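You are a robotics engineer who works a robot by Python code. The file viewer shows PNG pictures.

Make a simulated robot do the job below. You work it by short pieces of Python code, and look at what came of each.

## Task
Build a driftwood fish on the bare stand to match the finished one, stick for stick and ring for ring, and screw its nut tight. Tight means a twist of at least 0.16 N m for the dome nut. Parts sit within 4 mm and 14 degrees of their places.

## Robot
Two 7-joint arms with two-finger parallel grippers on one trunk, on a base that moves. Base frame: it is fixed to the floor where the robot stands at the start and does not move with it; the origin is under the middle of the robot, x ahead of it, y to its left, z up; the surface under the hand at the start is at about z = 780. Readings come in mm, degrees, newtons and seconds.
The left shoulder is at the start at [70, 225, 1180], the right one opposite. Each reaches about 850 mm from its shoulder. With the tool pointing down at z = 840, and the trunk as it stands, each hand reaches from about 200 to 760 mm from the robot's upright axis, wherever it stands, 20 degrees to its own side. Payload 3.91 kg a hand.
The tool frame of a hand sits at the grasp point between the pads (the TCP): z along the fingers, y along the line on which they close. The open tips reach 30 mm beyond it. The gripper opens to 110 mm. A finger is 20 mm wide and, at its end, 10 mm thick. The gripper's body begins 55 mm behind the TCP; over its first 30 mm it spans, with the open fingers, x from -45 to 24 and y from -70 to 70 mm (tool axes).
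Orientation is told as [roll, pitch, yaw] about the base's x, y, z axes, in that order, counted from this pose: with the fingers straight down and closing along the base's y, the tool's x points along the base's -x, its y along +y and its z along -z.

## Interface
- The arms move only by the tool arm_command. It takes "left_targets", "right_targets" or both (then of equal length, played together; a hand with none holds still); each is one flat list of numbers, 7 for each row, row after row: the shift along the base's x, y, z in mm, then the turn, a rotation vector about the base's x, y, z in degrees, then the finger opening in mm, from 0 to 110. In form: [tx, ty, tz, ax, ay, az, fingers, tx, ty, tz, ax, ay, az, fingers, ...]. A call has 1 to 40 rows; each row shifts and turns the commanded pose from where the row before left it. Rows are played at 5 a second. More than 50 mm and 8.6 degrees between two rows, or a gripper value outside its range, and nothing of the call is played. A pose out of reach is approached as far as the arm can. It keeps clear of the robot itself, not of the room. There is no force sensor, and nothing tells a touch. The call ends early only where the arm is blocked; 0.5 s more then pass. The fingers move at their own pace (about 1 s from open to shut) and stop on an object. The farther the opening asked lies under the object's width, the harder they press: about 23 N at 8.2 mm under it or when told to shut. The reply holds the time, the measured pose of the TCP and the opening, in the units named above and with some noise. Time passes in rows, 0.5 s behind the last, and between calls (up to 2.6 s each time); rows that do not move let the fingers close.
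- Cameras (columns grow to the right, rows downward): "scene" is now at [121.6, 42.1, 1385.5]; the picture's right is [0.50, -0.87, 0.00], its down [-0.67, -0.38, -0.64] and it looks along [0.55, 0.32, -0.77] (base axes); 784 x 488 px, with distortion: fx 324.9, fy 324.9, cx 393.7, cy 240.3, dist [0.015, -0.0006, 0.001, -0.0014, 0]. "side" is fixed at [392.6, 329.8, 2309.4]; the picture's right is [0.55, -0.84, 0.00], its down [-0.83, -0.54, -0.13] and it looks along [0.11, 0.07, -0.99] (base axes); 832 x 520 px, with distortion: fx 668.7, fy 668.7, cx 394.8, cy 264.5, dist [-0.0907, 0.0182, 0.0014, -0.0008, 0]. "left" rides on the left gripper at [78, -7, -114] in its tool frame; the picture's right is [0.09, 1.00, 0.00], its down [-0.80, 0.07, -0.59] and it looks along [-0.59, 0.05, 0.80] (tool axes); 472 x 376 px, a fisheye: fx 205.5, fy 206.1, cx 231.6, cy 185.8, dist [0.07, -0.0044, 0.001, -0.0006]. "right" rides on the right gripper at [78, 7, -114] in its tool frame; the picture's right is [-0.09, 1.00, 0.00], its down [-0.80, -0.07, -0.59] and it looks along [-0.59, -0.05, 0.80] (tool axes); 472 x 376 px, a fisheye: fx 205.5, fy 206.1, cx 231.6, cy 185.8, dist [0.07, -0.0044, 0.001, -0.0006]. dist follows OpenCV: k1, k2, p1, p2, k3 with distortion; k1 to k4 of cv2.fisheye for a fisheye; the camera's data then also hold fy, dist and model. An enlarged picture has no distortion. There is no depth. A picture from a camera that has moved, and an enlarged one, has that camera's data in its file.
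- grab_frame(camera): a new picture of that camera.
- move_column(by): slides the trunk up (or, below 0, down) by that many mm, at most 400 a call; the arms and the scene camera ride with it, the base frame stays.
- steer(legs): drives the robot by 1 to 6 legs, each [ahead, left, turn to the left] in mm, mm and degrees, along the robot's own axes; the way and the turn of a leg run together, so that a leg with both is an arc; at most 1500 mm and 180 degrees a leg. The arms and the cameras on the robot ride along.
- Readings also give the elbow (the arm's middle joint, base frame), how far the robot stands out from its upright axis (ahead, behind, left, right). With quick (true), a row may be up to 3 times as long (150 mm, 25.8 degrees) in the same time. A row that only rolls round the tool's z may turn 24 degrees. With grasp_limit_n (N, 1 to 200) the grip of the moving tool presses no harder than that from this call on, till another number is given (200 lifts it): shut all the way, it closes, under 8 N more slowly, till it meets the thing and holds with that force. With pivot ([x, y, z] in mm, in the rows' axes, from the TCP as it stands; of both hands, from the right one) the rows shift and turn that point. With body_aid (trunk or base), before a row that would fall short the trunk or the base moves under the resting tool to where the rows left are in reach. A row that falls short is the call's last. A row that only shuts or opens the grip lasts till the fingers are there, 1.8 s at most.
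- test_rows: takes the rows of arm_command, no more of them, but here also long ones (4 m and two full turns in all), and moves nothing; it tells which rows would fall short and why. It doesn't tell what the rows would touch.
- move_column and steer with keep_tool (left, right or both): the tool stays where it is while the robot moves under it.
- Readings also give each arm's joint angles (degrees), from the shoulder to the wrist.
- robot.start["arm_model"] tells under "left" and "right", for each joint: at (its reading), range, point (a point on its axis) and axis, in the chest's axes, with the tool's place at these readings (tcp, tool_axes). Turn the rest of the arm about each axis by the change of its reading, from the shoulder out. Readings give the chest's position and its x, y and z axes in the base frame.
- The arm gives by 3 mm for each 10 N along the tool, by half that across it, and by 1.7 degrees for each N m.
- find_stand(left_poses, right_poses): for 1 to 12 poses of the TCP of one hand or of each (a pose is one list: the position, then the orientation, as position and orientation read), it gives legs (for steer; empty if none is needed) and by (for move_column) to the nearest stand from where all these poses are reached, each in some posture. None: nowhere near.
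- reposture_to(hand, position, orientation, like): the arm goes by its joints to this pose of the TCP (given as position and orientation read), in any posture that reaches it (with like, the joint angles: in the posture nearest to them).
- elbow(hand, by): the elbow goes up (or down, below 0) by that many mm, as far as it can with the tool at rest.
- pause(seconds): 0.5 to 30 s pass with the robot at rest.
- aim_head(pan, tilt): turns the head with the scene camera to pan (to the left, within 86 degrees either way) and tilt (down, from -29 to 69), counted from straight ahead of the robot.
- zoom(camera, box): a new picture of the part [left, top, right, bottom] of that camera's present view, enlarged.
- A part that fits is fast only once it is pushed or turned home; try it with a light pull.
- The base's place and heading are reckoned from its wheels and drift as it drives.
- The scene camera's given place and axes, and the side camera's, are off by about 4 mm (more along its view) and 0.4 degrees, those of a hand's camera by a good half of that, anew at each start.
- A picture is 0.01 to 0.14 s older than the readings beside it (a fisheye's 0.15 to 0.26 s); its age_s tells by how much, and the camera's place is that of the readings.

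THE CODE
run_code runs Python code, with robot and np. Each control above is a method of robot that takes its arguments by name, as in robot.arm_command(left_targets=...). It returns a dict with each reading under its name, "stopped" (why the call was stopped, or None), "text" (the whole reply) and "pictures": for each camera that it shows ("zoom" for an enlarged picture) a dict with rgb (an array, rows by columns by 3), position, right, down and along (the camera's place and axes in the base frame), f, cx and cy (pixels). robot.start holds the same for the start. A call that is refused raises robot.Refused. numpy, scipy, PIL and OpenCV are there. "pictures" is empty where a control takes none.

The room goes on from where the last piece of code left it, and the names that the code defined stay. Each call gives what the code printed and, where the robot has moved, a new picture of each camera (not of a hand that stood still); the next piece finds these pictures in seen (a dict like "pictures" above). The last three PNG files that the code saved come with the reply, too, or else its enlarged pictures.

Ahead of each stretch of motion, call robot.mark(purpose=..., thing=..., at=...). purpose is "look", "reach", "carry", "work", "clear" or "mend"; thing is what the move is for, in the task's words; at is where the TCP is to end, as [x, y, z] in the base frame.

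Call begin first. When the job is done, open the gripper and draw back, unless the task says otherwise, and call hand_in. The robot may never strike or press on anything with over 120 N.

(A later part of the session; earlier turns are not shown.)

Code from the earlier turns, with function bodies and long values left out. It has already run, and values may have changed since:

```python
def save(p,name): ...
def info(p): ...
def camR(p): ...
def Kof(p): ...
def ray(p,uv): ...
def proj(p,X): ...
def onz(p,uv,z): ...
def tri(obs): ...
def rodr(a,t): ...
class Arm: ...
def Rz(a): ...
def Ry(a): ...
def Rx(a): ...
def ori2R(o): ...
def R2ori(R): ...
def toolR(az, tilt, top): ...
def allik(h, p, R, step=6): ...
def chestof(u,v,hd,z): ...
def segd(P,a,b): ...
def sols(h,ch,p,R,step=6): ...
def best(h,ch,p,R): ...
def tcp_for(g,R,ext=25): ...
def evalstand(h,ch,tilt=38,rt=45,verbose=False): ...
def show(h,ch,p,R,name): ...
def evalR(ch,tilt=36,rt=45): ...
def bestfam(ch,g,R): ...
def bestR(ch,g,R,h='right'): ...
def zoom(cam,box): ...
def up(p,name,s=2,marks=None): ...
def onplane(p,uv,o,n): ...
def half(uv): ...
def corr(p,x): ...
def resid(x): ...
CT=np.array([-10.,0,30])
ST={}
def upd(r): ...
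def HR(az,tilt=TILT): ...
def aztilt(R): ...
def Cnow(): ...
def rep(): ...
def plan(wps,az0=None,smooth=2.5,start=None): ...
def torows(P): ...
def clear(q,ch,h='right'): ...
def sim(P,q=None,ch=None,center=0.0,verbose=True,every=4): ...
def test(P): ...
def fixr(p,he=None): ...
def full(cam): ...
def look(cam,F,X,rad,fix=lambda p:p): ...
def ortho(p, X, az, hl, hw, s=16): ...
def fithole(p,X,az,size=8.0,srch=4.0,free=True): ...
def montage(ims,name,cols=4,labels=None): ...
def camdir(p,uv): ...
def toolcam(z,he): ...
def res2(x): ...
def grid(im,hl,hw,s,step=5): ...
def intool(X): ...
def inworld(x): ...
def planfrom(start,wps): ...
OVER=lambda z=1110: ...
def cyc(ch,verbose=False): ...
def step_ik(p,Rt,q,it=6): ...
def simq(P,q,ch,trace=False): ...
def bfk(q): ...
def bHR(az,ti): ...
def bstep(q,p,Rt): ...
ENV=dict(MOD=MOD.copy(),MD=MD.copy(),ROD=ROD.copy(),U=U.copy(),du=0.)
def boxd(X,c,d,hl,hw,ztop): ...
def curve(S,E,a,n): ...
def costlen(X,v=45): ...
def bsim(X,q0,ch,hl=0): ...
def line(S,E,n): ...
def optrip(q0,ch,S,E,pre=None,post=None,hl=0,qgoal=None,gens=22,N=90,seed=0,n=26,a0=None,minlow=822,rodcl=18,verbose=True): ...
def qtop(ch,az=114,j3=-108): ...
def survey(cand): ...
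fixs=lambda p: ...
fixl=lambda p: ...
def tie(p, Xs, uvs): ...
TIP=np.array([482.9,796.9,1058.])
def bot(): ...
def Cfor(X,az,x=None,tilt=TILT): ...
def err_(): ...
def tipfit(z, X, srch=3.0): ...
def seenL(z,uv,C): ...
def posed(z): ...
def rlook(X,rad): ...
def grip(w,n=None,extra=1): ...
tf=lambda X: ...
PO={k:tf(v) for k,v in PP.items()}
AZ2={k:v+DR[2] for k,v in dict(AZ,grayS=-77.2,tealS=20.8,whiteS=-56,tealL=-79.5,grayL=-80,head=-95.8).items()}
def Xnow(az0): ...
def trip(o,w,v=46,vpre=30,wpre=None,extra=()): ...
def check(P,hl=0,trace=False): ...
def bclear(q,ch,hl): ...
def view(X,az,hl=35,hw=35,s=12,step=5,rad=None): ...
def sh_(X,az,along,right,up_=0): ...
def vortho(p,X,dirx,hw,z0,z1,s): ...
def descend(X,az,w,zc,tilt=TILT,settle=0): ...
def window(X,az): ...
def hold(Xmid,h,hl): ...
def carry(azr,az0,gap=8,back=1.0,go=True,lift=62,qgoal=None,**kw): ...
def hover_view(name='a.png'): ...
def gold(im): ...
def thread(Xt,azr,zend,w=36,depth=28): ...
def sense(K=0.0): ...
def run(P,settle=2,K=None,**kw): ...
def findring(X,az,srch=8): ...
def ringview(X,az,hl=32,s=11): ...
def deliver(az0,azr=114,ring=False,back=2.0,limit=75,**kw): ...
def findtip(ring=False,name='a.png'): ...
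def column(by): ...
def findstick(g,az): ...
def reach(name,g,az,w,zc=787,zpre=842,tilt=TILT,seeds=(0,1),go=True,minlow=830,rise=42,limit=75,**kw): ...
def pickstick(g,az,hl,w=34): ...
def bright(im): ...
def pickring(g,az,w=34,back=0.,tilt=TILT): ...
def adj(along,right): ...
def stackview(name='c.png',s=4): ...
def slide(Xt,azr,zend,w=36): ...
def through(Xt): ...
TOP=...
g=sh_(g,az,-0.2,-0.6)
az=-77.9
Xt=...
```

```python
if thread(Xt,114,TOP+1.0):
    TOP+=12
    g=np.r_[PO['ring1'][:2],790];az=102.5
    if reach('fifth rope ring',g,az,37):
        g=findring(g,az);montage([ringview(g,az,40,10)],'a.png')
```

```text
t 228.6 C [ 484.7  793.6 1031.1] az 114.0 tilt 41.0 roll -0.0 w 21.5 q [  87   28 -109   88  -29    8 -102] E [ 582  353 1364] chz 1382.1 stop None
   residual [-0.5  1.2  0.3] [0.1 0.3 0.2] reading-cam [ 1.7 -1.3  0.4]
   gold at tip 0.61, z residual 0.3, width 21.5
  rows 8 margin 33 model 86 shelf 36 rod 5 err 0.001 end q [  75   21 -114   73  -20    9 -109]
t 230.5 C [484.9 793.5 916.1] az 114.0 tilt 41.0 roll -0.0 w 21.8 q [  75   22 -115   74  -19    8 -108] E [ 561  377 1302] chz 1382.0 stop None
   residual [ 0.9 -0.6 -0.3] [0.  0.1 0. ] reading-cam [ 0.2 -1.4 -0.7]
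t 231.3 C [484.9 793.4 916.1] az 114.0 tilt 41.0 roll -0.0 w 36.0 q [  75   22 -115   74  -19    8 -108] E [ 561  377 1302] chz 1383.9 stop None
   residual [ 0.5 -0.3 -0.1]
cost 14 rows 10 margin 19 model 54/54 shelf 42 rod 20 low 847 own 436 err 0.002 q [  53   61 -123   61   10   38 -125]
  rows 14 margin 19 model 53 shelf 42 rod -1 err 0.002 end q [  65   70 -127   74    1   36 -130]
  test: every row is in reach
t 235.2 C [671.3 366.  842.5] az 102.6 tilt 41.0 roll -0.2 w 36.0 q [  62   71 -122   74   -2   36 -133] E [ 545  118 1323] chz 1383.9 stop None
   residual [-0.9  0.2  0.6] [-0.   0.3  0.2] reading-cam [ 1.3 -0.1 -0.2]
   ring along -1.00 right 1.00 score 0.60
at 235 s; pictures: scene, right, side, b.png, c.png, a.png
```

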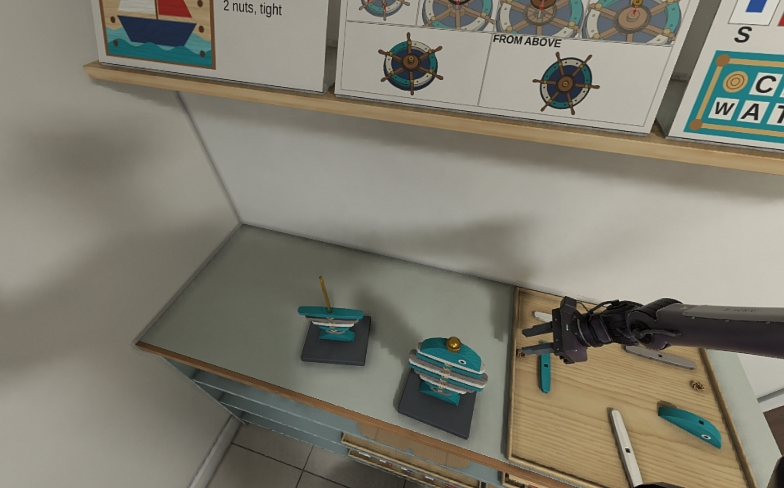

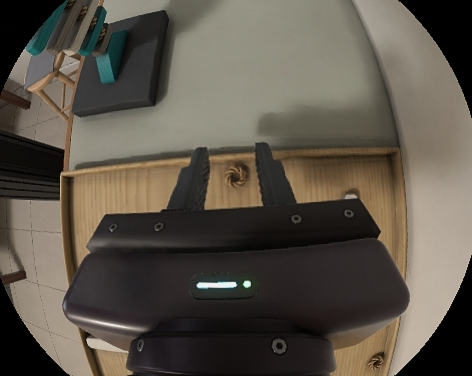

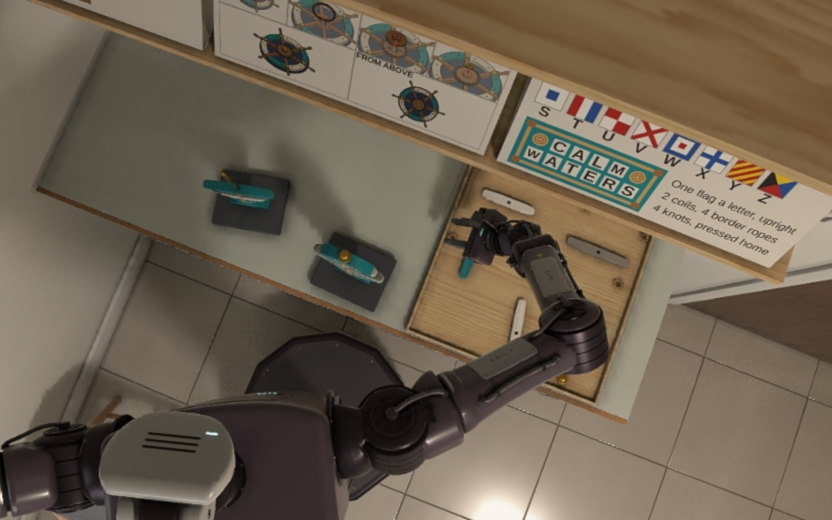

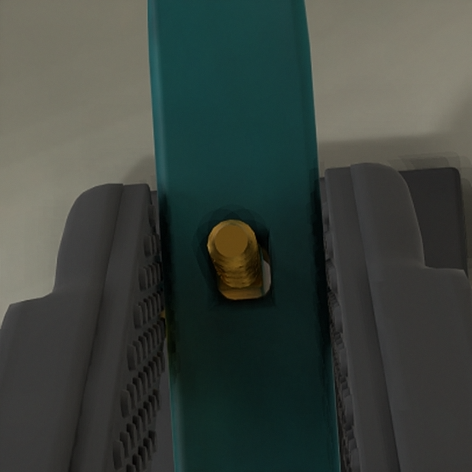

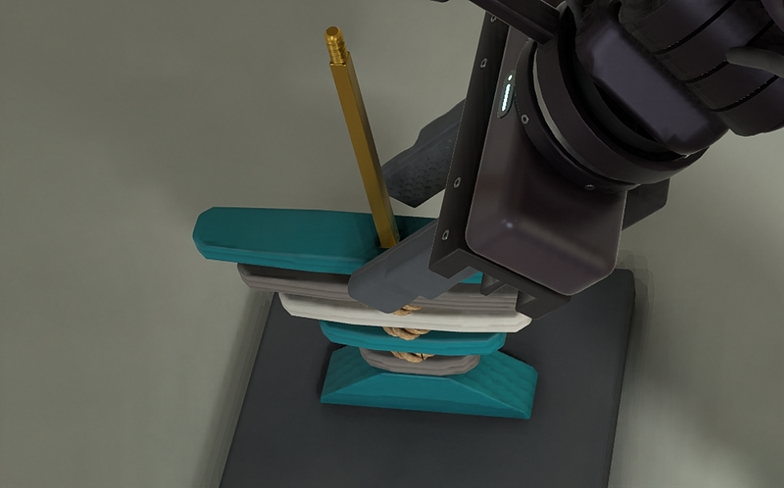

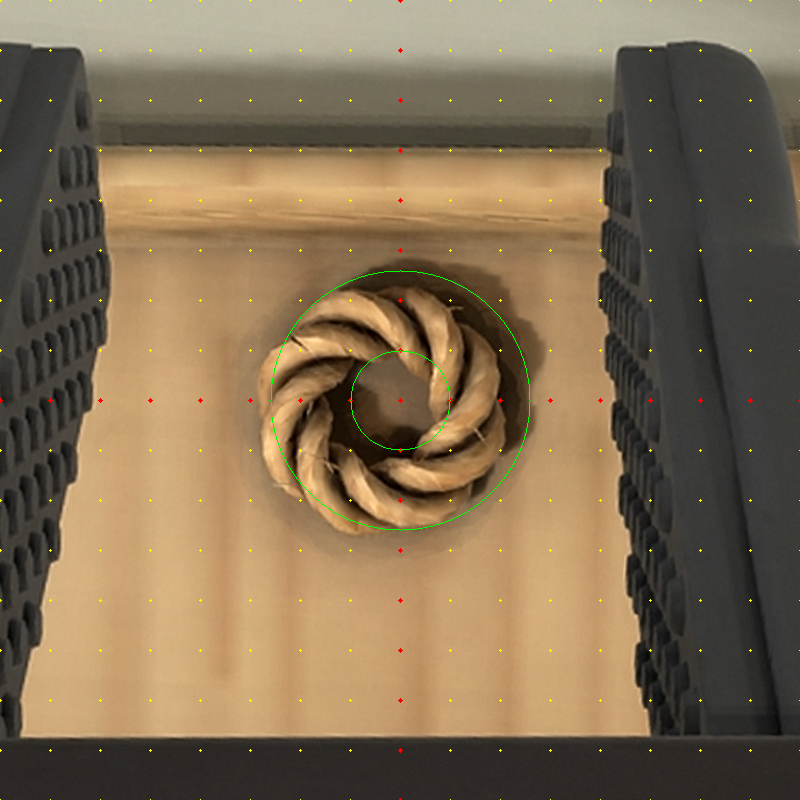

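```python
if pickring(sh_(g,az,-1.0,-1.8),az,w=34,back=1.0):Xt=deliver(az,ring=True)
```

```text
rows 6 margin 24 model 145 shelf 120 rod 372 err 0.001 end q [  51   62 -119   61    7   38 -128]
t 237.1 C [672.  362.8 786.8] az 102.5 tilt 41.0 roll -0.0 w 48.0 q [  50   62 -118   61    7   39 -128] E [ 550  151 1277] chz 1383.9 stop None
   residual [0.3 0.1 0. ] [ 0.2  0.2 -0.2] reading-cam [ 0.4 -0.1 -1.3]
t 239.2 C [672.  362.8 786.8] az 102.4 tilt 41.1 roll -0.0 w 24.9 q [  50   62 -118   61    7   39 -128] E [ 550  151 1277] chz 1383.9 stop None
   residual [-0.1  0.1  0.1]
   grip ok True
cost 17 rows 12 margin 24 model 56/56 shelf 34 rod 27 low 856 own 436 err 0.005 q [  75   21 -111   74  -22    8 -109]
  rows 18 margin 25 model 55 shelf 34 rod 16 err 0.002 end q [  89   29 -105   89  -34    8 -100]
  test: every row is in reach
t 243.8 C [ 484.5  794.6 1066.5] az 113.9 tilt 40.9 roll -0.0 w 24.9 q [  89   30 -106   90  -34    7 -100] E [ 584  345 1374] chz 1385.7 stop None
   residual [ 0.6  0.8 -0.5] [-0.2 -0.  -0.2] reading-cam [ 0.3  1.2 -0.6]
   hole bottom - tip: along -1.75 left -0.54 up 7.70  lean [-0.1, 0.1]
   tip seen: along -1.02 right -0.66  gold 10918 misfit 928 of 23102
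at 244 s; pictures: scene, right, side, b.png, a.png
```

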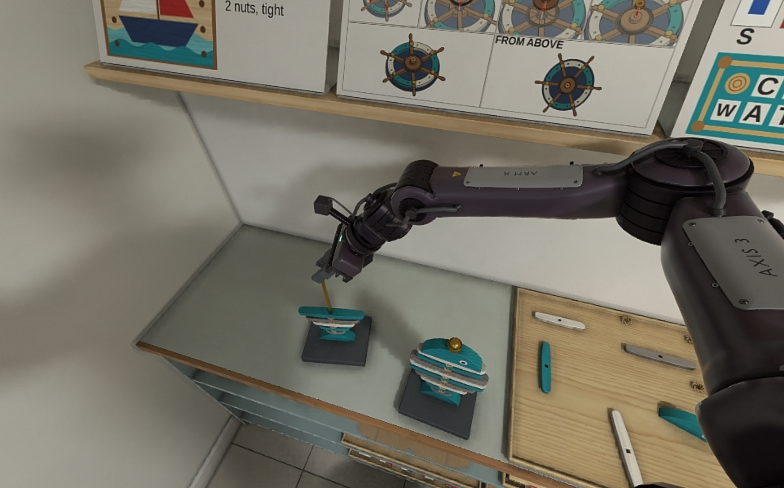

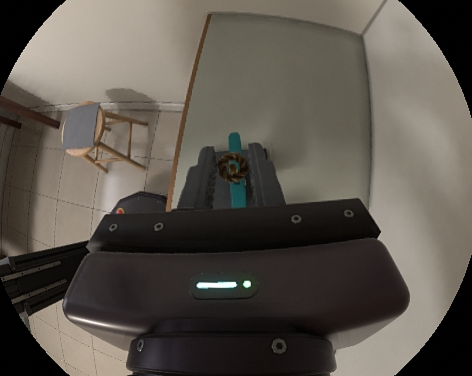

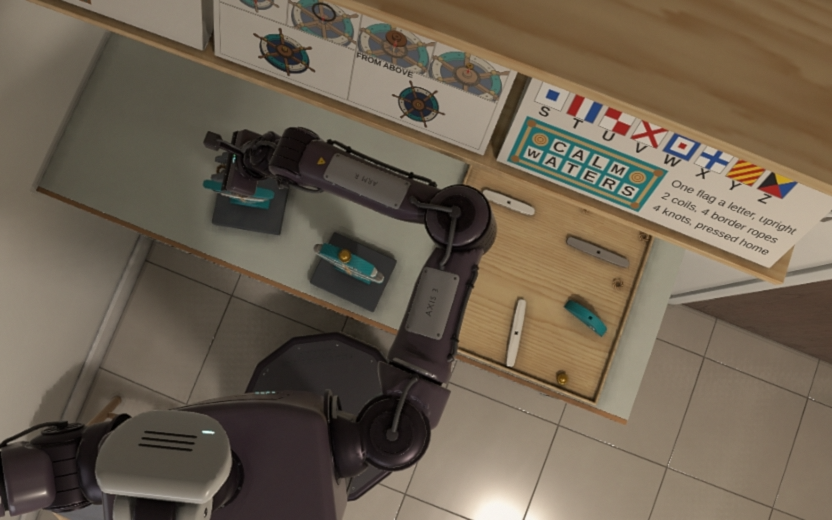

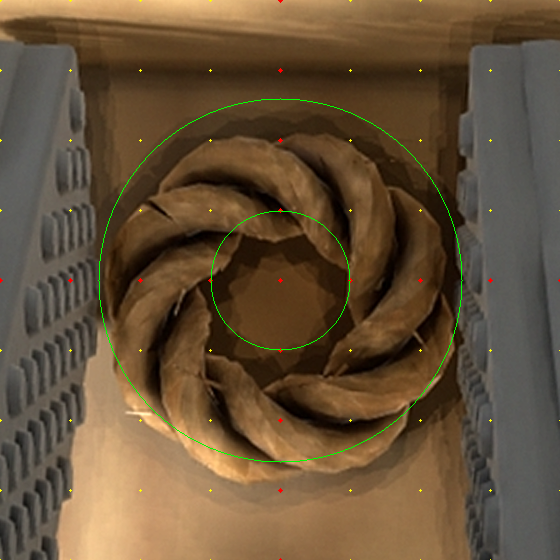

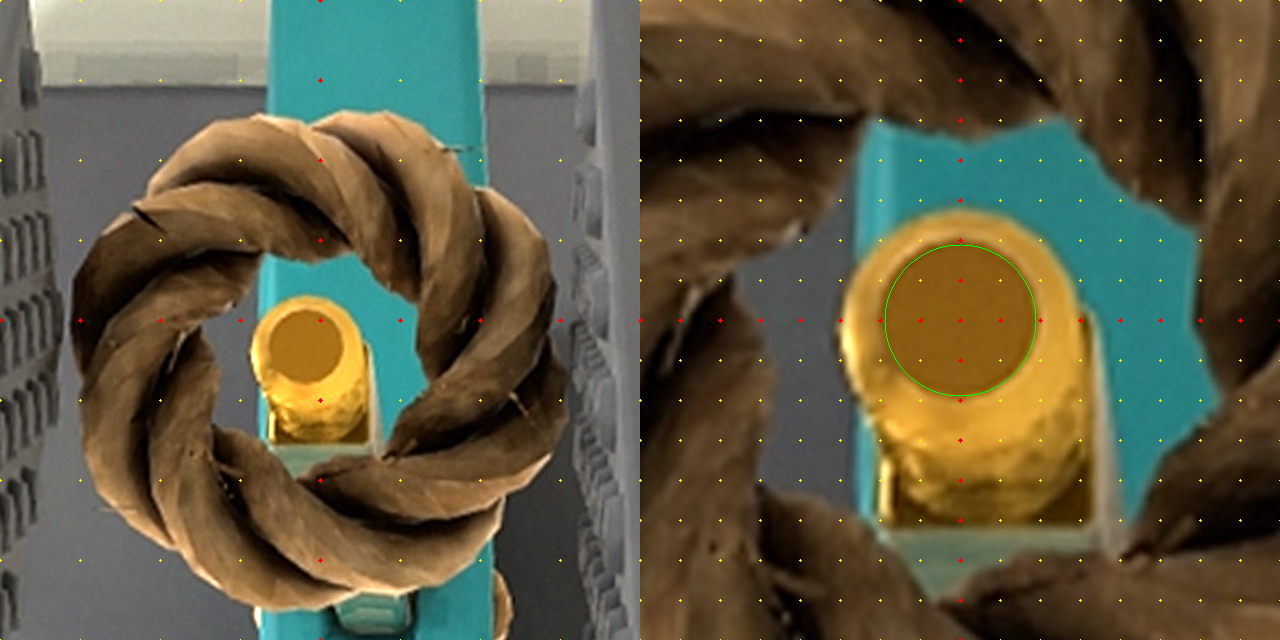

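```python
adj(-2.0,0.0)
ok=thread(Xt,114,TOP+1.0)
print(ok)
if ok:
    TOP+=8
    g=PO['whiteL']; az=AZ2['whiteL']
    r=reach('long white stick',g,az,40)
    print(r)
    if r:
        g=findstick(g,az)
        print(g)
```

```text
t 246.1 C [ 482.3  796.6 1030.8] az 114.0 tilt 41.0 roll -0.0 w 24.9 q [  86   28 -108   87  -30    6 -102] E [ 579  356 1362] chz 1387.9 stop None
   residual [-0.   0.3  0.3] [-0.  0. -0.] reading-cam [-0.   0.3 -1.1]
   gold at tip 0.62, z residual 0.3, width 24.9
  rows 8 margin 34 model 94 shelf 37 rod 4 err 0.001 end q [  75   21 -112   73  -21    8 -109]
t 248.0 C [482.4 796.6 927.9] az 114.0 tilt 41.0 roll -0.0 w 23.5 q [  75   22 -112   74  -21    8 -110] E [ 562  379 1305] chz 1387.9 stop None
   residual [ 0.7 -0.2  0.1] [-0.1  0.   0.2] reading-cam [ 0.  -0.8 -0.3]
t 249.0 C [482.4 796.6 927.9] az 114.1 tilt 41.0 roll -0.0 w 36.3 q [  75   22 -112   74  -21    8 -110] E [ 562  379 1305] chz 1387.9 stop None
   residual [-0.4  0.7  0.7]
True
cost 23 rows 16 margin 17 model 54/54 shelf 43 rod 18 low 840 own 436 err 0.010 q [  20   73 -129   84   58  -25  -78]
  rows 20 margin 17 model 52 shelf 45 rod 0 err 0.002 end q [  24   84 -130   97   57  -21  -85]
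  test: every row is in reach
t 254.1 C [564.8 125.1 841.6] az 23.3 tilt 41.1 roll 0.0 w 40.3 q [  18   84 -123   96   58  -21  -85] E [ 491   45 1338] chz 1391.4 stop None
   residual [-0.6  0.5 -0.6] [ 0.1 -0.2  0.3] reading-cam [ 0.7 -1.3 -2.5]
True
   hole [2.9 1.9 0. ] az 24.5
[568.1 126.6 797.9]
at 254 s; pictures: scene, right, side, b.png, c.png
```

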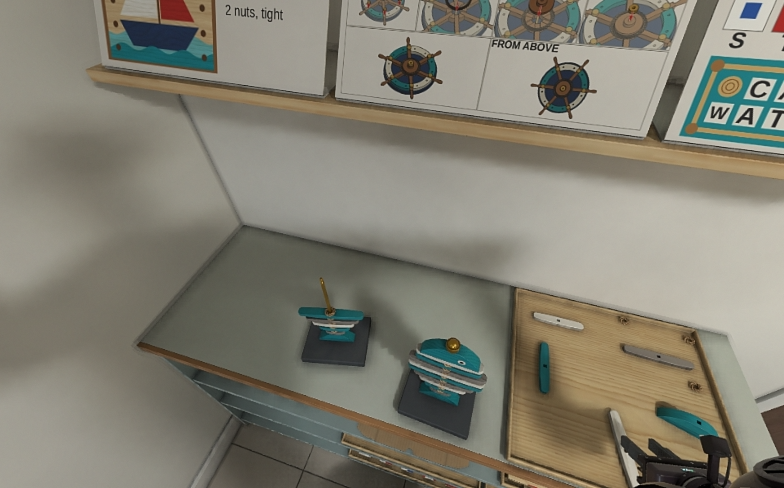

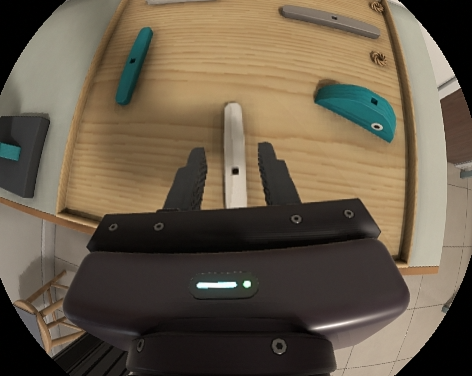

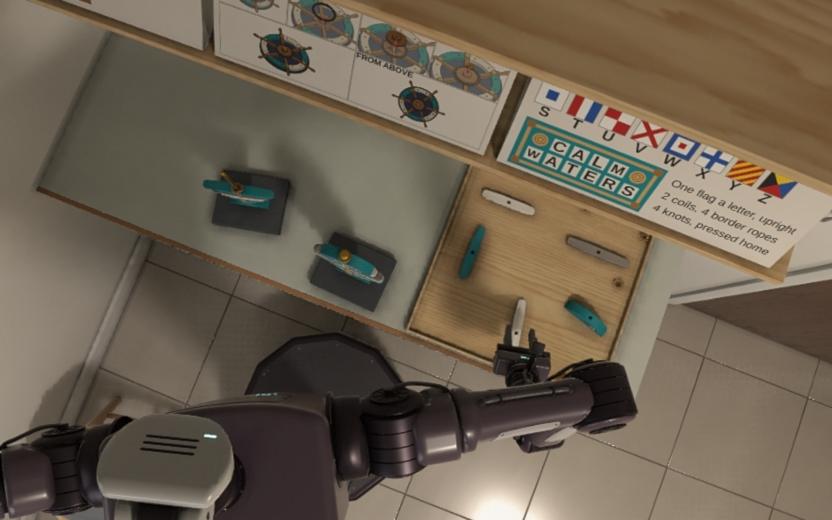

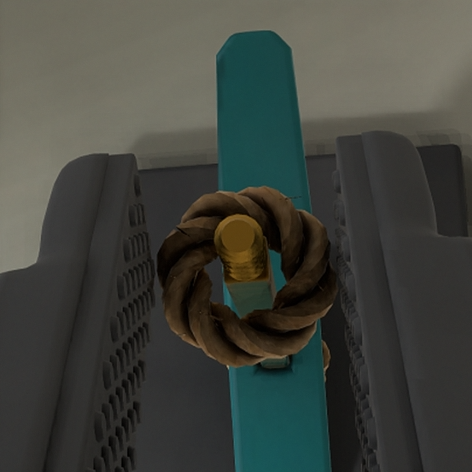

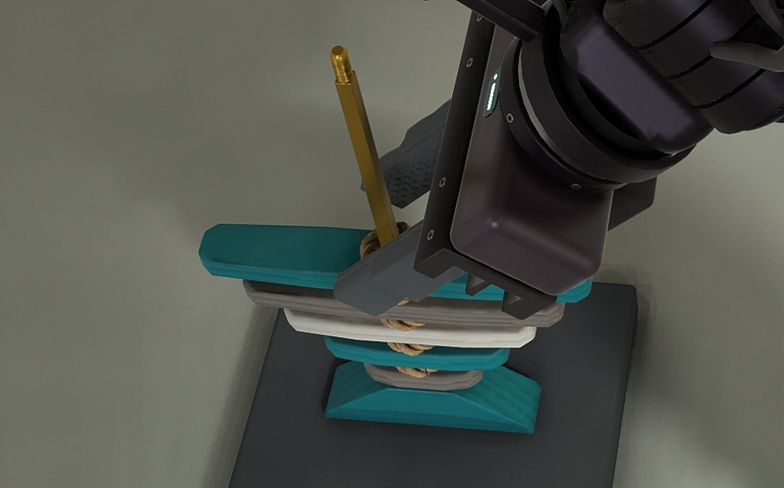

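```python
import inspect
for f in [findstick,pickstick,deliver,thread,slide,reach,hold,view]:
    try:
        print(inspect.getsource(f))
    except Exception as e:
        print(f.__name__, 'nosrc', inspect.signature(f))
im=view(g,24.5,85,25,6)
print(type(im))
```

```text
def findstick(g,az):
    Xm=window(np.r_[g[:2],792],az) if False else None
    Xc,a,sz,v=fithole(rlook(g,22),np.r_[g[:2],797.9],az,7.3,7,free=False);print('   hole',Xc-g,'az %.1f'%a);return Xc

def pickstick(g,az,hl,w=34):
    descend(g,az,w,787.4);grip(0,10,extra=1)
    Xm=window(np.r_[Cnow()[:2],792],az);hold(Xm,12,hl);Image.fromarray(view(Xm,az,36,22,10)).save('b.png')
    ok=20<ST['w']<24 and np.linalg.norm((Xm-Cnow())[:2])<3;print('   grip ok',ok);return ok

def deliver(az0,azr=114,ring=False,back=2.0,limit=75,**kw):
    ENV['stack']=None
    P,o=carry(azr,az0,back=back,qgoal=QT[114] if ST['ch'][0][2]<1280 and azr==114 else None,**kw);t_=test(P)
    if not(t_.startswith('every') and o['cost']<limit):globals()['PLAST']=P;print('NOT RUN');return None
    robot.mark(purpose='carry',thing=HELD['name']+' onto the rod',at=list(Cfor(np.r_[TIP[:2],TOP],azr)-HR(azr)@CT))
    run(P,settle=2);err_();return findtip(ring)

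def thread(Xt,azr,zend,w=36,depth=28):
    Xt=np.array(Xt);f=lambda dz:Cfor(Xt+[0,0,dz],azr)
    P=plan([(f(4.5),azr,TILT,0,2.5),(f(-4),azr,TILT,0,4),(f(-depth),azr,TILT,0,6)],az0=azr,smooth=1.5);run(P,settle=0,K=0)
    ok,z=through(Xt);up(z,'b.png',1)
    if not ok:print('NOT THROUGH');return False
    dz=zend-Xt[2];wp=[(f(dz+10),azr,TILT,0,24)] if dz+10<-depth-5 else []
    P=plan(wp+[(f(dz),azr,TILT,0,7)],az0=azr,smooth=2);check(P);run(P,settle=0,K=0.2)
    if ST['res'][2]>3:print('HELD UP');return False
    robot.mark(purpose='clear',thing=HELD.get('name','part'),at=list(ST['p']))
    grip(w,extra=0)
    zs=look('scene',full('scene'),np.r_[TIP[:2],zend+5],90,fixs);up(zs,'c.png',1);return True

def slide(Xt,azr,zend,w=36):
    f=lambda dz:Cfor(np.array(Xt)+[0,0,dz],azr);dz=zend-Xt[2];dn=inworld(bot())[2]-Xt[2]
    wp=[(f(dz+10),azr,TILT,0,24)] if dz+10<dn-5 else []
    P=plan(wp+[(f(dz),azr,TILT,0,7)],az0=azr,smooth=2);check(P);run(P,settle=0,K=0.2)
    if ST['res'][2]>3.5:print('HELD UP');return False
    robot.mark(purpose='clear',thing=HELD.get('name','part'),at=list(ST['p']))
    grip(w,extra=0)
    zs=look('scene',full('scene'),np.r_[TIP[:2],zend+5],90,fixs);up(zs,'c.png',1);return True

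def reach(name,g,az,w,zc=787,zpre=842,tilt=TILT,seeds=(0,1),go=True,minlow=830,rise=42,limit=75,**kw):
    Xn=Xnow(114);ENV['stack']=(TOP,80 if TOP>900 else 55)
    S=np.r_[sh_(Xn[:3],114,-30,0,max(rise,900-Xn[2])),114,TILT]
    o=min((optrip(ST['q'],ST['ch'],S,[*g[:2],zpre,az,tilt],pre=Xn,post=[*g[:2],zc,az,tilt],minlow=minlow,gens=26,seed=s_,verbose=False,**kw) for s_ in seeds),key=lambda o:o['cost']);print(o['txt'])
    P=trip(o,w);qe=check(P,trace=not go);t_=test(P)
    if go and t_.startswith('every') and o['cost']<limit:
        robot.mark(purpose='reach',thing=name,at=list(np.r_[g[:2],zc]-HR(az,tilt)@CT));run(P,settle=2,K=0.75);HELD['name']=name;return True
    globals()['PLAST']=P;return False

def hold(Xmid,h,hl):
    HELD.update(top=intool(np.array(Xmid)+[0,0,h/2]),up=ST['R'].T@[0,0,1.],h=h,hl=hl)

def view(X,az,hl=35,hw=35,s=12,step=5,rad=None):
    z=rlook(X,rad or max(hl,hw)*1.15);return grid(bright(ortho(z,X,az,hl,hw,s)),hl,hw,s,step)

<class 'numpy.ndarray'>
at 254 s; pictures: 483_zoom.png
```

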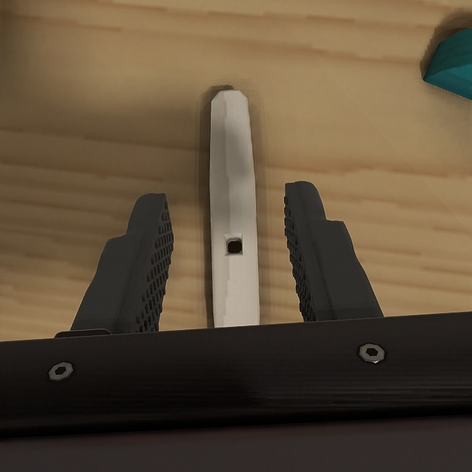

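```python
montage([view(g,24.5,85,25,6),view(g,24.5,20,20,20)],'a.png')
```

```text
at 254 s; pictures: a.png
```

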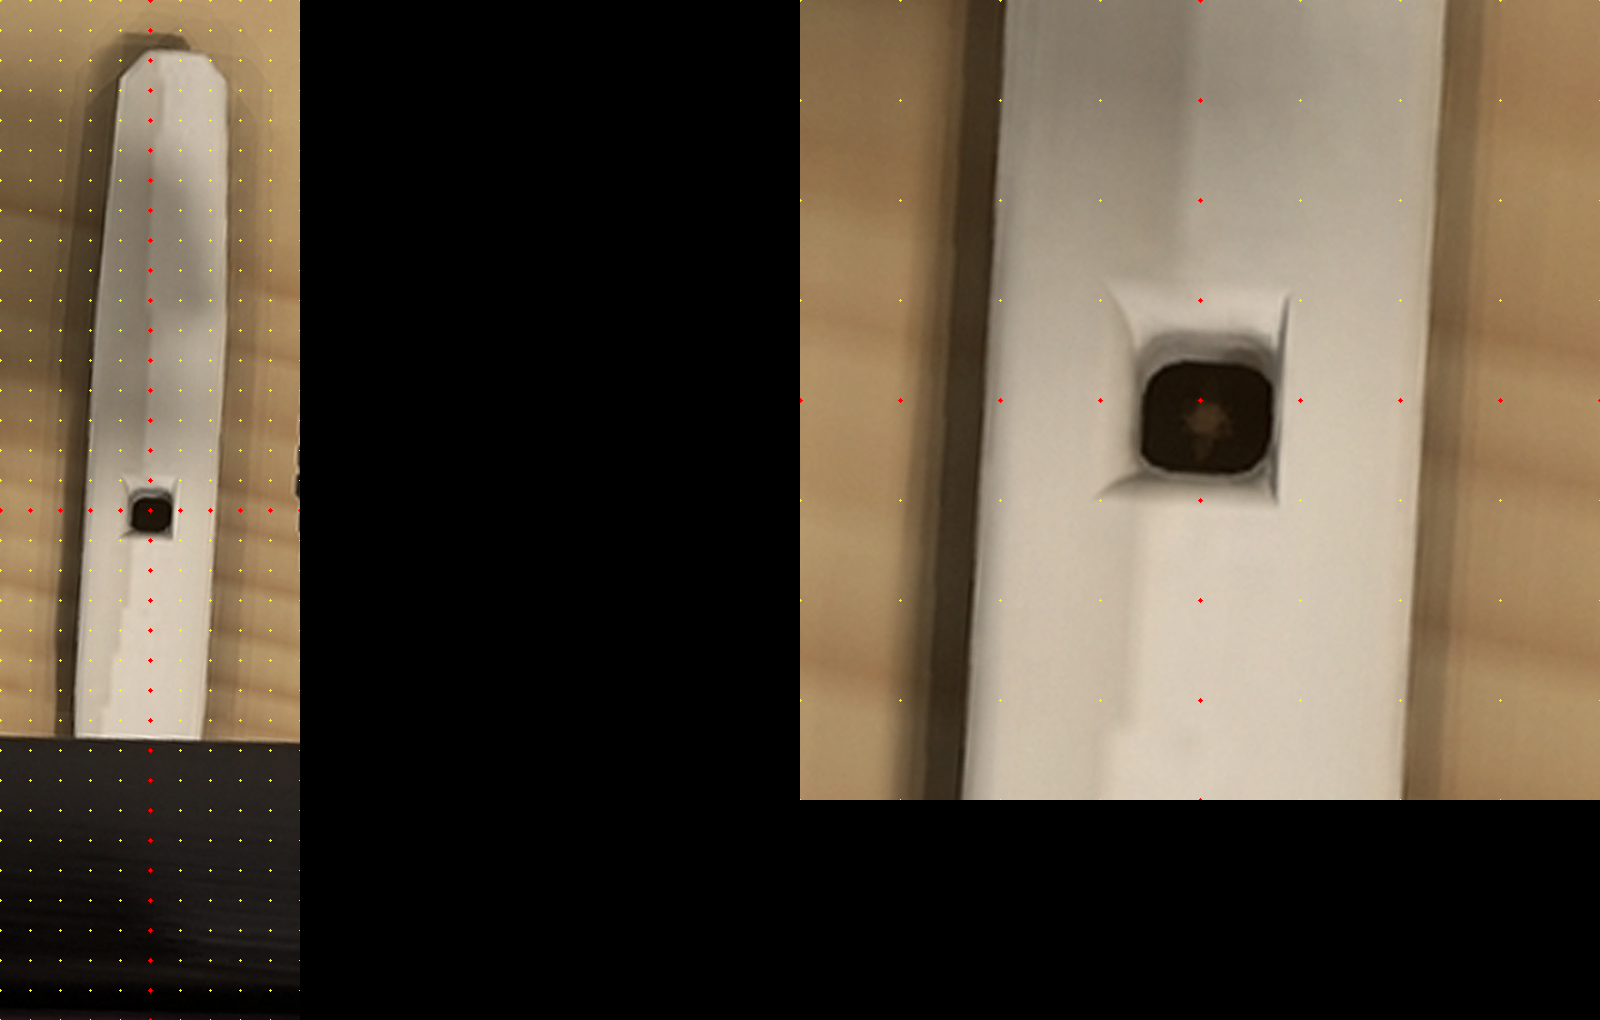

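```python
az=21.7
if pickstick(g,az,76):
    Xt=deliver(az)
    print(Xt)
```

```text
rows 6 margin 24 model 263 shelf 190 rod 554 err 0.001 end q [  16   73 -122   85   56  -25  -78]
t 255.9 C [568.1 126.4 787.1] az 21.7 tilt 41.0 roll -0.0 w 34.4 q [  15   73 -122   84   57  -24  -78] E [ 486   65 1290] chz 1391.4 stop None
   residual [ 0.  -1.  -1.6] [ 0.2 -0.1 -0.2] reading-cam [ 0.7 -2.4  0.9]
t 257.4 C [568.1 126.3 787. ] az 21.6 tilt 41.0 roll -0.0 w 22.0 q [  15   74 -122   84   56  -24  -78] E [ 488   65 1288] chz 1391.4 stop None
   residual [ 0.1 -0.9 -0.5]
   window along -0.03 right 0.00 size 5.6 x 6.6
   grip ok True
cost 28 rows 18 margin 25 model 55/55 shelf 31 rod 14 low 836 own 435 err 0.008 q [  70   22 -103   73  -27    6 -115]
  rows 24 margin 25 model 53 shelf 31 rod 0 err 0.003 end q [  82   29  -97   87  -40    5 -105]
  test: every row is in reach
t 263.3 C [ 484.7  795.3 1067.5] az 113.9 tilt 41.0 roll 0.0 w 22.0 q [  81   31  -94   89  -42    4 -106] E [ 582  338 1345] chz 1385.9 stop None
   residual [1.6 0.3 0.7] [ 0.  -0.1 -0.2] reading-cam [ 0.9 -1.2  1.6]
   hole bottom - tip: along -2.24 left -1.01 up 8.45  lean [-0.1, -0.0]
   tip seen: along -1.44 right -0.72  gold 5813 misfit 165 of 12960
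[ 482.8  795.3 1058. ]
at 263 s; pictures: scene, right, side, b.png, a.png
```

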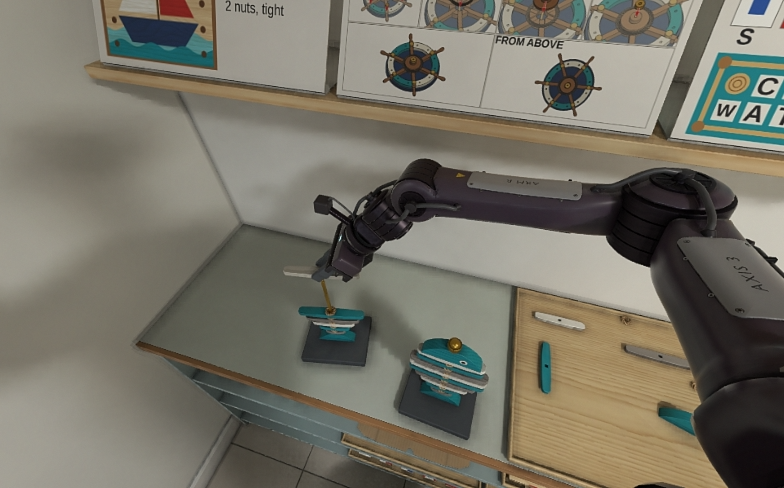

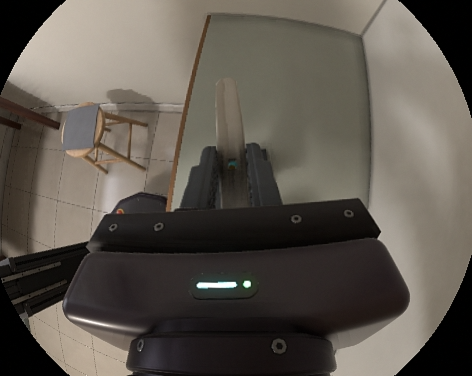

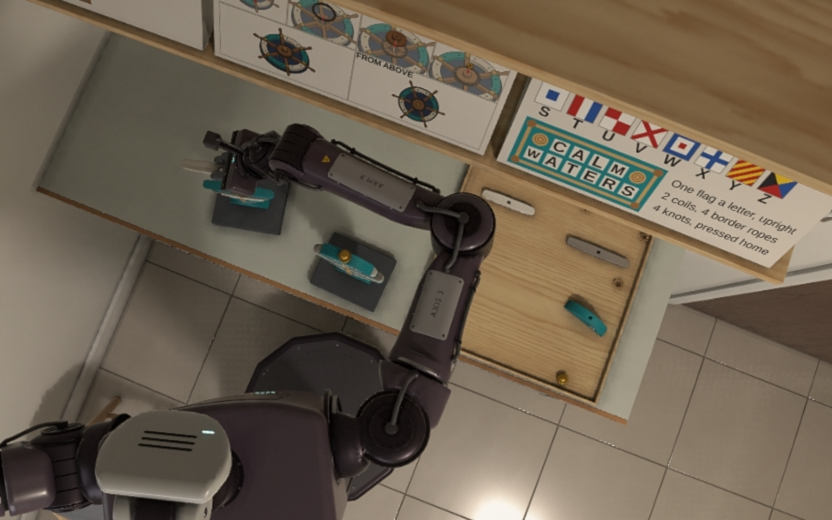

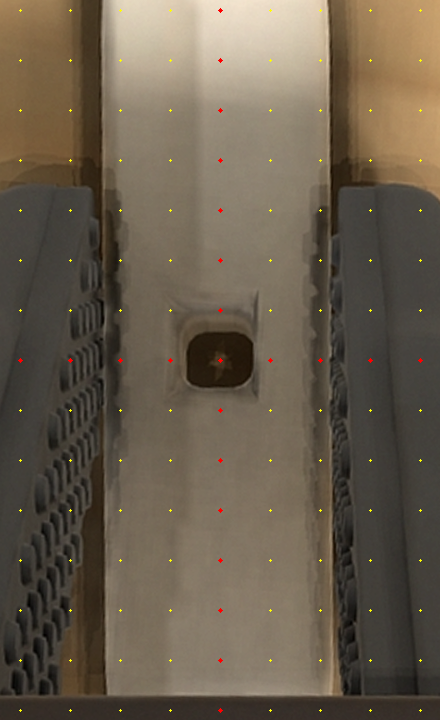

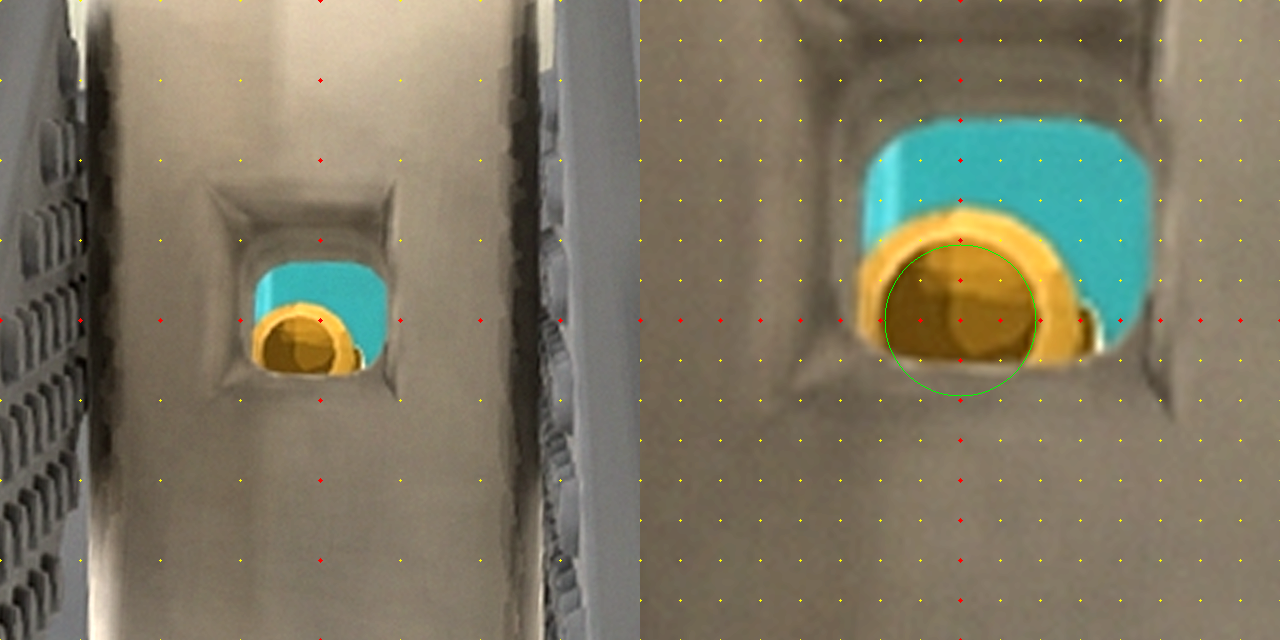

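```python
ok=thread(Xt,114,TOP+1.0)
print(ok)
if ok: TOP+=12
print(TOP)
for k in PO: print(k,np.round(PO[k],1),AZ2.get(k))
```

```text
t 265.7 C [ 482.8  795.3 1031. ] az 114.0 tilt 41.0 roll -0.0 w 22.0 q [  78   30  -96   87  -38    3 -109] E [ 581  342 1329] chz 1385.9 stop None
   residual [-0.9  0.6  0.5] [ 0.3 -0.   0.1] reading-cam [ 0.9 -0.8  0.5]
   gold at tip 0.61, z residual 0.5, width 22.0
  rows 7 margin 45 model 97 shelf 44 rod 5 err 0.001 end q [  69   24 -101   74  -29    5 -117]
t 267.5 C [482.8 795.4 935.8] az 114.0 tilt 41.0 roll 0.0 w 21.8 q [  69   24 -100   76  -29    4 -117] E [ 563  360 1282] chz 1385.9 stop None
   residual [-0.2  0.3 -1. ] [-0.  -0.1  0.1] reading-cam [-0.8  0.4 -0.5]
t 268.3 C [482.8 795.3 935.7] az 114.0 tilt 41.0 roll 0.0 w 35.7 q [  69   24 -100   76  -29    4 -117] E [ 563  360 1282] chz 1385.9 stop None
   residual [-0.3 -1.  -0.9]
True
946.0
whiteM [810.2 299.9 797.9] -76.80071623722355
tealM [664.9 306.8 797.9] 13.199283762776451
grayM [699.3 236.8 797.8] -1.9007162372235484
whiteS [549.  296.4 797.9] -55.30071623722355
tealS [511.7 182.2 797.9] 21.499283762776454
whiteL [565.2 124.6 797.9] 23.09928376277645
tealL [769.7  97.7 797.9] -78.80071623722355
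grayL [826.2  64.2 797.9] -79.30071623722355
grayS [863.3 118.2 797.7] -76.50071623722356
head [680.7   8.  829.6] -95.10071623722355
tail [601.5  -9.5 818. ] -114.30071623722355
ring0 [760.3 346.9 789.2] None
ring1 [672.1 365.8 789.2] None
ring2 [600.5 346.9 789.2] None
ring3 [468.6 303.8 789.2] None
ring4 [496.9 235.5 789.2] None
ring5 [793.5 -12.1 789.2] None
ring6 [923.9  -4.4 789.3] None
modnut [ 479.2  508.  1059.1] None
rodbase [482.5 798.7 803.6] None
rodtop [ 482.7  799.1 1058. ] None
ring7 [905.2 144.3 789. ] None
nut [538.5 -20.8 805. ] None
at 268 s; pictures: scene, right, side, b.png, c.png
```

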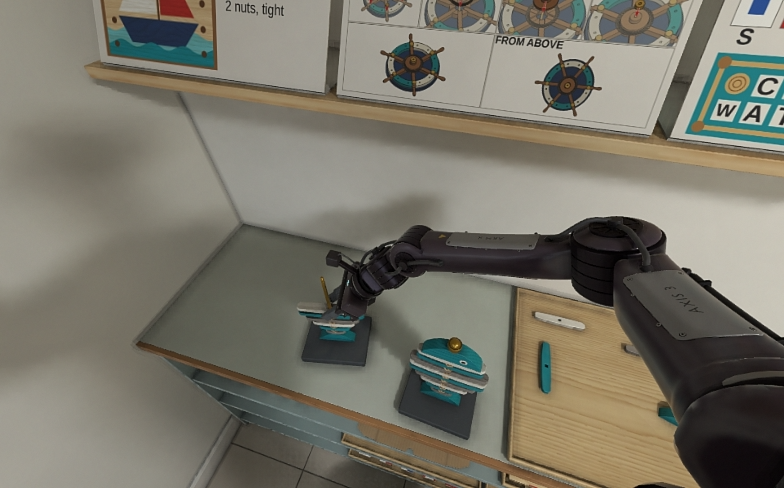

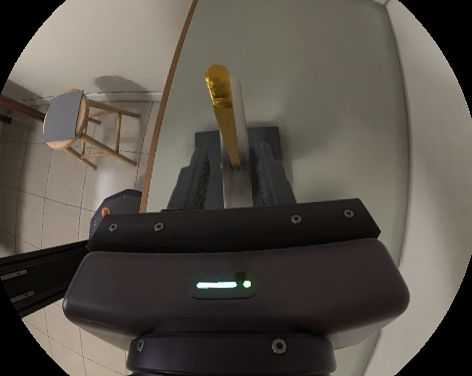

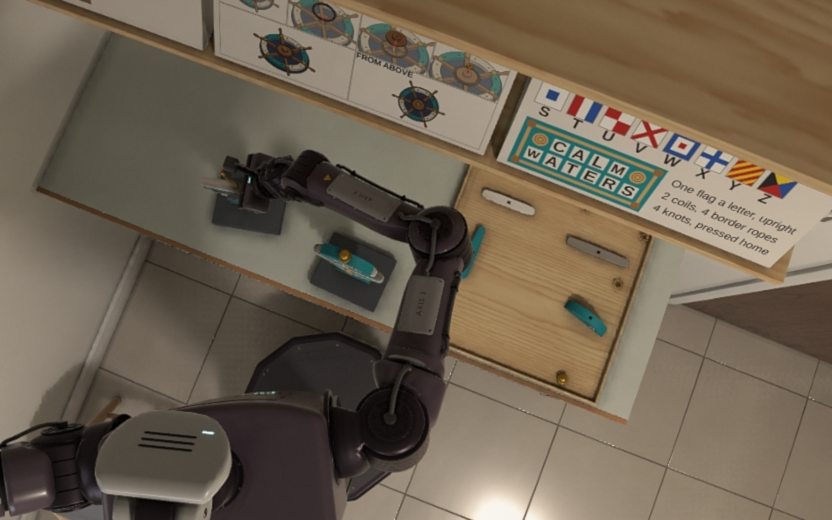

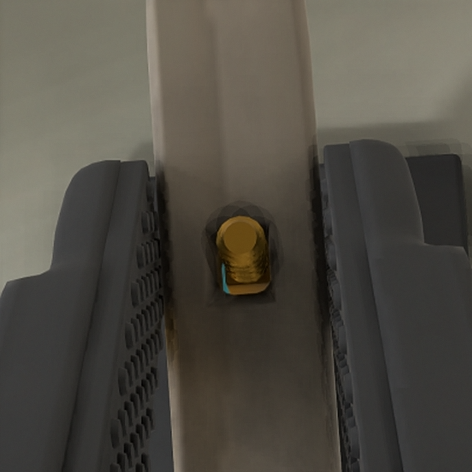

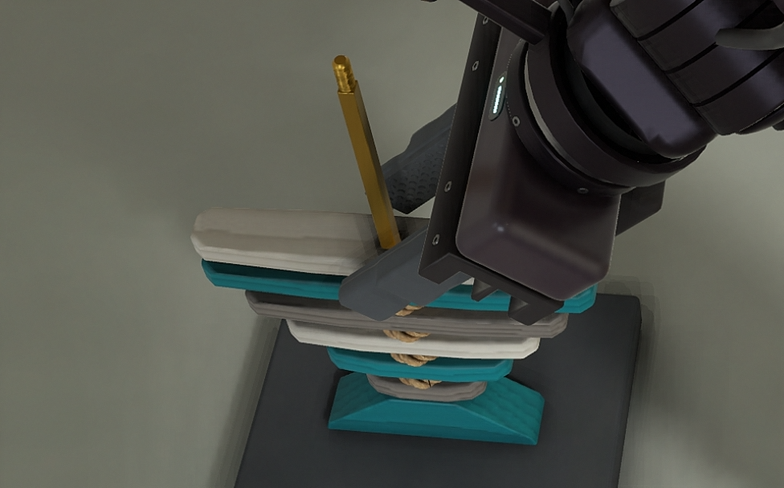

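```python
import time,copy
print(ST['ch'])
def simchain(dz,picks,q0=None):
    ch=(ST['ch'][0]+np.array([0,0,dz]),ST['ch'][1]);q=ST['q'].copy() if q0 is None else q0;top=TOP;Xn=Xnow(114)
    for i,(nm,az,hl,tilt) in enumerate(picks):
        g=PO[nm];ENV['stack']=(top,80)
        S=np.r_[sh_(Xn[:3],114,-30,0,42),114,Xn[4]]
        if i==0 and q0 is None:
            o=optrip(q,ST['ch'],S,[*g[:2],842-dz,az,tilt],pre=Xn,post=[*g[:2],787-dz,az,tilt],minlow=830-dz*0.5,gens=18,verbose=False)
        else:
            o=optrip(q,ch,S,[*g[:2],842,az,tilt],pre=Xn,post=[*g[:2],787,az,tilt],minlow=836,gens=18,verbose=False)
        print(dz,nm,'go  ',o['txt']);q=o['qend'];ENV['stack']=None
        Xn=np.r_[g[:2],787,az,tilt];H=np.r_[TIP[:2],1067,114,tilt]
        o=optrip(q,ch,Xn+[0,0,62,0,0],H+[0,0,16,0,0],pre=Xn,post=np.r_[TIP[:2],top+2,114,tilt],hl=hl,minlow=836,gens=18,rodcl=14,verbose=False)
        print(dz,nm,'back',o['txt']);q=o['qend'];Xn=np.r_[TIP[:2],top+2,114,tilt];top+=12 if hl else 8
t0=time.time()
for dz in (-110,-160):
    simchain(dz,[('ring5',25,0,41),('grayL',-79,76,41),('ring7',12,0,41),('tealM',13,63,41)])
    print(time.time()-t0)
```

```text
(array([  95.5,  398.7, 1385.9]), array([[ 0.8, -0.7,  0. ],
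       [ 0.7,  0.8,  0. ],
       [-0. , -0. ,  1. ]]))
-110 ring5 go   cost 28 rows 19 margin 17 model 55/55 shelf 57 rod 21 low 913 own 436 err 0.011 q [  36   84 -129   51   43   13  -52]
-110 ring5 back cost 31 rows 21 margin 17 model 54/54 shelf 35 rod 21 low 837 own 444 err 0.011 q [  78   29  -92   87  -43    3 -109]
-110 grayL go   cost 38 rows 25 margin 12 model 86/86 shelf 41 rod 37 low 836 own 445 err 0.021 q [  63   57 -109   38  -65  -18   20]
-110 grayL back cost 38 rows 25 margin 11 model 85/85 shelf 41 rod 14 low 842 own 440 err 0.013 q [  87   29 -103   89  -36    7 -102]
-110 ring7 go   cost 26 rows 17 margin 26 model 64/64 shelf 33 rod 20 low 847 own 445 err 0.007 q [  63   78 -121   60    2    1  -60]
-110 ring7 back cost 27 rows 18 margin 26 model 85/85 shelf 33 rod 25 low 858 own 440 err 0.012 q [  88   29 -101   89  -38    7 -101]
-110 tealM go   cost 19 rows 13 margin 20 model 55/55 shelf 60 rod 20 low 848 own 432 err 0.003 q [  59   86 -122  114   14  -45  -73]
-110 tealM back cost 20 rows 13 margin 18 model 60/60 shelf 38 rod 14 low 853 own 430 err 0.006 q [  87   30  -99   90  -40    7 -102]
11.285752534866333
-160 ring5 go   cost 27 rows 19 margin 17 model 56/56 shelf 57 rod 27 low 934 own 436 err 0.006 q [  57   99 -129   66   25   21  -71]
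-160 ring5 back cost 31 rows 21 margin 17 model 54/54 shelf 37 rod 22 low 844 own 442 err 0.008 q [  81   30  -86   89  -50    3 -106]
-160 grayL go   cost 48 rows 26 margin 8 model 73/73 shelf 54 rod 43 low 835 own 446 err 0.017 q [  79   63 -124   50  -68  -15   25]
-160 grayL back cost 45 rows 25 margin 7 model 75/75 shelf 43 rod 15 low 839 own 429 err 0.020 q [  99   28 -111   92  -32   12  -93]
-160 ring7 go   cost 26 rows 18 margin 17 model 64/64 shelf 33 rod 18 low 837 own 441 err 0.005 q [  82   86 -130   69   -6    0  -67]
-160 ring7 back cost 27 rows 18 margin 17 model 90/90 shelf 33 rod 29 low 859 own 433 err 0.012 q [  96   30 -103   92  -38   11  -95]
-160 tealM go   cost 20 rows 13 margin 13 model 57/57 shelf 71 rod 27 low 848 own 432 err 0.003 q [  75   96 -130  122    5  -45  -75]
-160 tealM back cost 22 rows 14 margin 12 model 56/56 shelf 46 rod 13 low 850 own 432 err 0.005 q [  96   30 -102   92  -40   11  -96]
21.85349154472351
at 268 s; pictures: none, as the robot has not moved
```

```python
q0=np.array([78,29,-100,80,-32,5,-112.])
for dz in (-110,-150):
  for az,tilt in ((-62,50),(-60,55),(-69,41)):
    simchain(dz,[('ring6',az,0,tilt)],q0=q0)
```

```text
-110 ring6 go   cost 91 rows 27 margin -3 model 100/96 shelf 19 rod 27 low 839 own 445 err 0.031 q [ 39  47 -27   9  -3 -44 -83]
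-110 ring6 back cost 323 rows 36 margin -34 model 59/59 shelf 19 rod 58 low 847 own 448 err 0.052 q [  70   34  -86   89  -36    4 -115]
-110 ring6 go   cost 56 rows 27 margin 7 model 60/60 shelf 23 rod 26 low 842 own 445 err 0.017 q [ 34  48 -34  15  -4 -46 -74]
-110 ring6 back cost 51 rows 23 margin 7 model 72/46 shelf 23 rod 20 low 835 own 426 err 0.030 q [  46   29  -53   87  -51   -5 -134]
-110 ring6 go   cost 109 rows 33 margin 7 model 76/76 shelf 25 rod 23 low 846 own 445 err 0.133 q [  60   50 -129   15  -47    8   11]
-110 ring6 back cost 610 rows 52 margin -49 model 74/74 shelf 9 rod 30 low 835 own 334 err 0.122 q [ 118   -2 -164   89   24   11  -57]
-150 ring6 go   cost 61 rows 24 margin 4 model 59/59 shelf 19 rod 34 low 838 own 446 err 0.014 q [  58   51 -108   13  -46  -15   -9]
-150 ring6 back cost 312 rows 36 margin -30 model 105/74 shelf 18 rod 64 low 832 own 433 err 0.060 q [ 103   29 -127   95   -8   12  -89]
-150 ring6 go   cost 43 rows 25 margin 17 model 83/83 shelf 23 rod 30 low 836 own 446 err 0.019 q [ 49  58 -80  25 -38 -38 -25]
-150 ring6 back cost 41 rows 23 margin 17 model 73/61 shelf 23 rod 33 low 834 own 450 err 0.013 q [  67   37  -78   93  -38    5 -116]
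-150 ring6 go   cost 85 rows 32 margin 7 model 57/57 shelf 15 rod 26 low 835 own 446 err 0.084 q [  62   55 -103   15  -53  -11  -10]
-150 ring6 back cost 146 rows 25 margin -9 model 79/79 shelf 9 rod 38 low 837 own 445 err 0.090 q [  70   28  -72   87  -58   -4 -114]
at 268 s; pictures: none, as the robot has not moved
```

```python
g=np.array([796,-12,789.2]);az=42;dz=-125
r=reach('rope ring',g,az,40,zc=787-dz,zpre=845-dz,minlow=890)
print(r)
if r:
    robot.mark(purpose='reach',thing='rope ring',at=list(np.r_[g[:2],787]-HR(az)@CT))
    z0=ST['ch'][0][2]
    column(dz)
    print(ST['ch'][0][2]-z0,Cnow())
    g=findring(g,az)
    montage([ringview(g,az,40,10)],'a.png')
```

```text
cost 29 rows 19 margin 17 model 54/54 shelf 57 rod 22 low 895 own 436 err 0.011 q [  2  75 -93  26  55  34 -52]
  rows 23 margin 34 model 52 shelf 60 rod -2 err 0.004 end q [  12   91 -101   48   49   33  -60]
  test: every row is in reach
t 274.0 C [795.5 -11.4 970.4] az 42.0 tilt 41.1 roll 0.1 w 39.8 q [ 10  92 -98  49  49  32 -60] E [ 487   40 1372] chz 1384.0 stop None
   residual [-0.7  0.8  0.5] [-0.1 -0.1 -0. ] reading-cam [ 1.2 -1.  -1.3]
True
t 276.1 C [795.2 -11.6 846.3] az 42.0 tilt 41.0 roll 0.1 w 39.8 q [  15   92 -104   49   49   32  -60] E [ 487   38 1248] chz 1261.0 stop None
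   residual [-0.1 -0.2 -1.4] None
-123.0 [795.2 -11.6 846.3]
   ring along -3.25 right -0.25 score 0.61
at 276 s; pictures: scene, right, left, side, a.png
```

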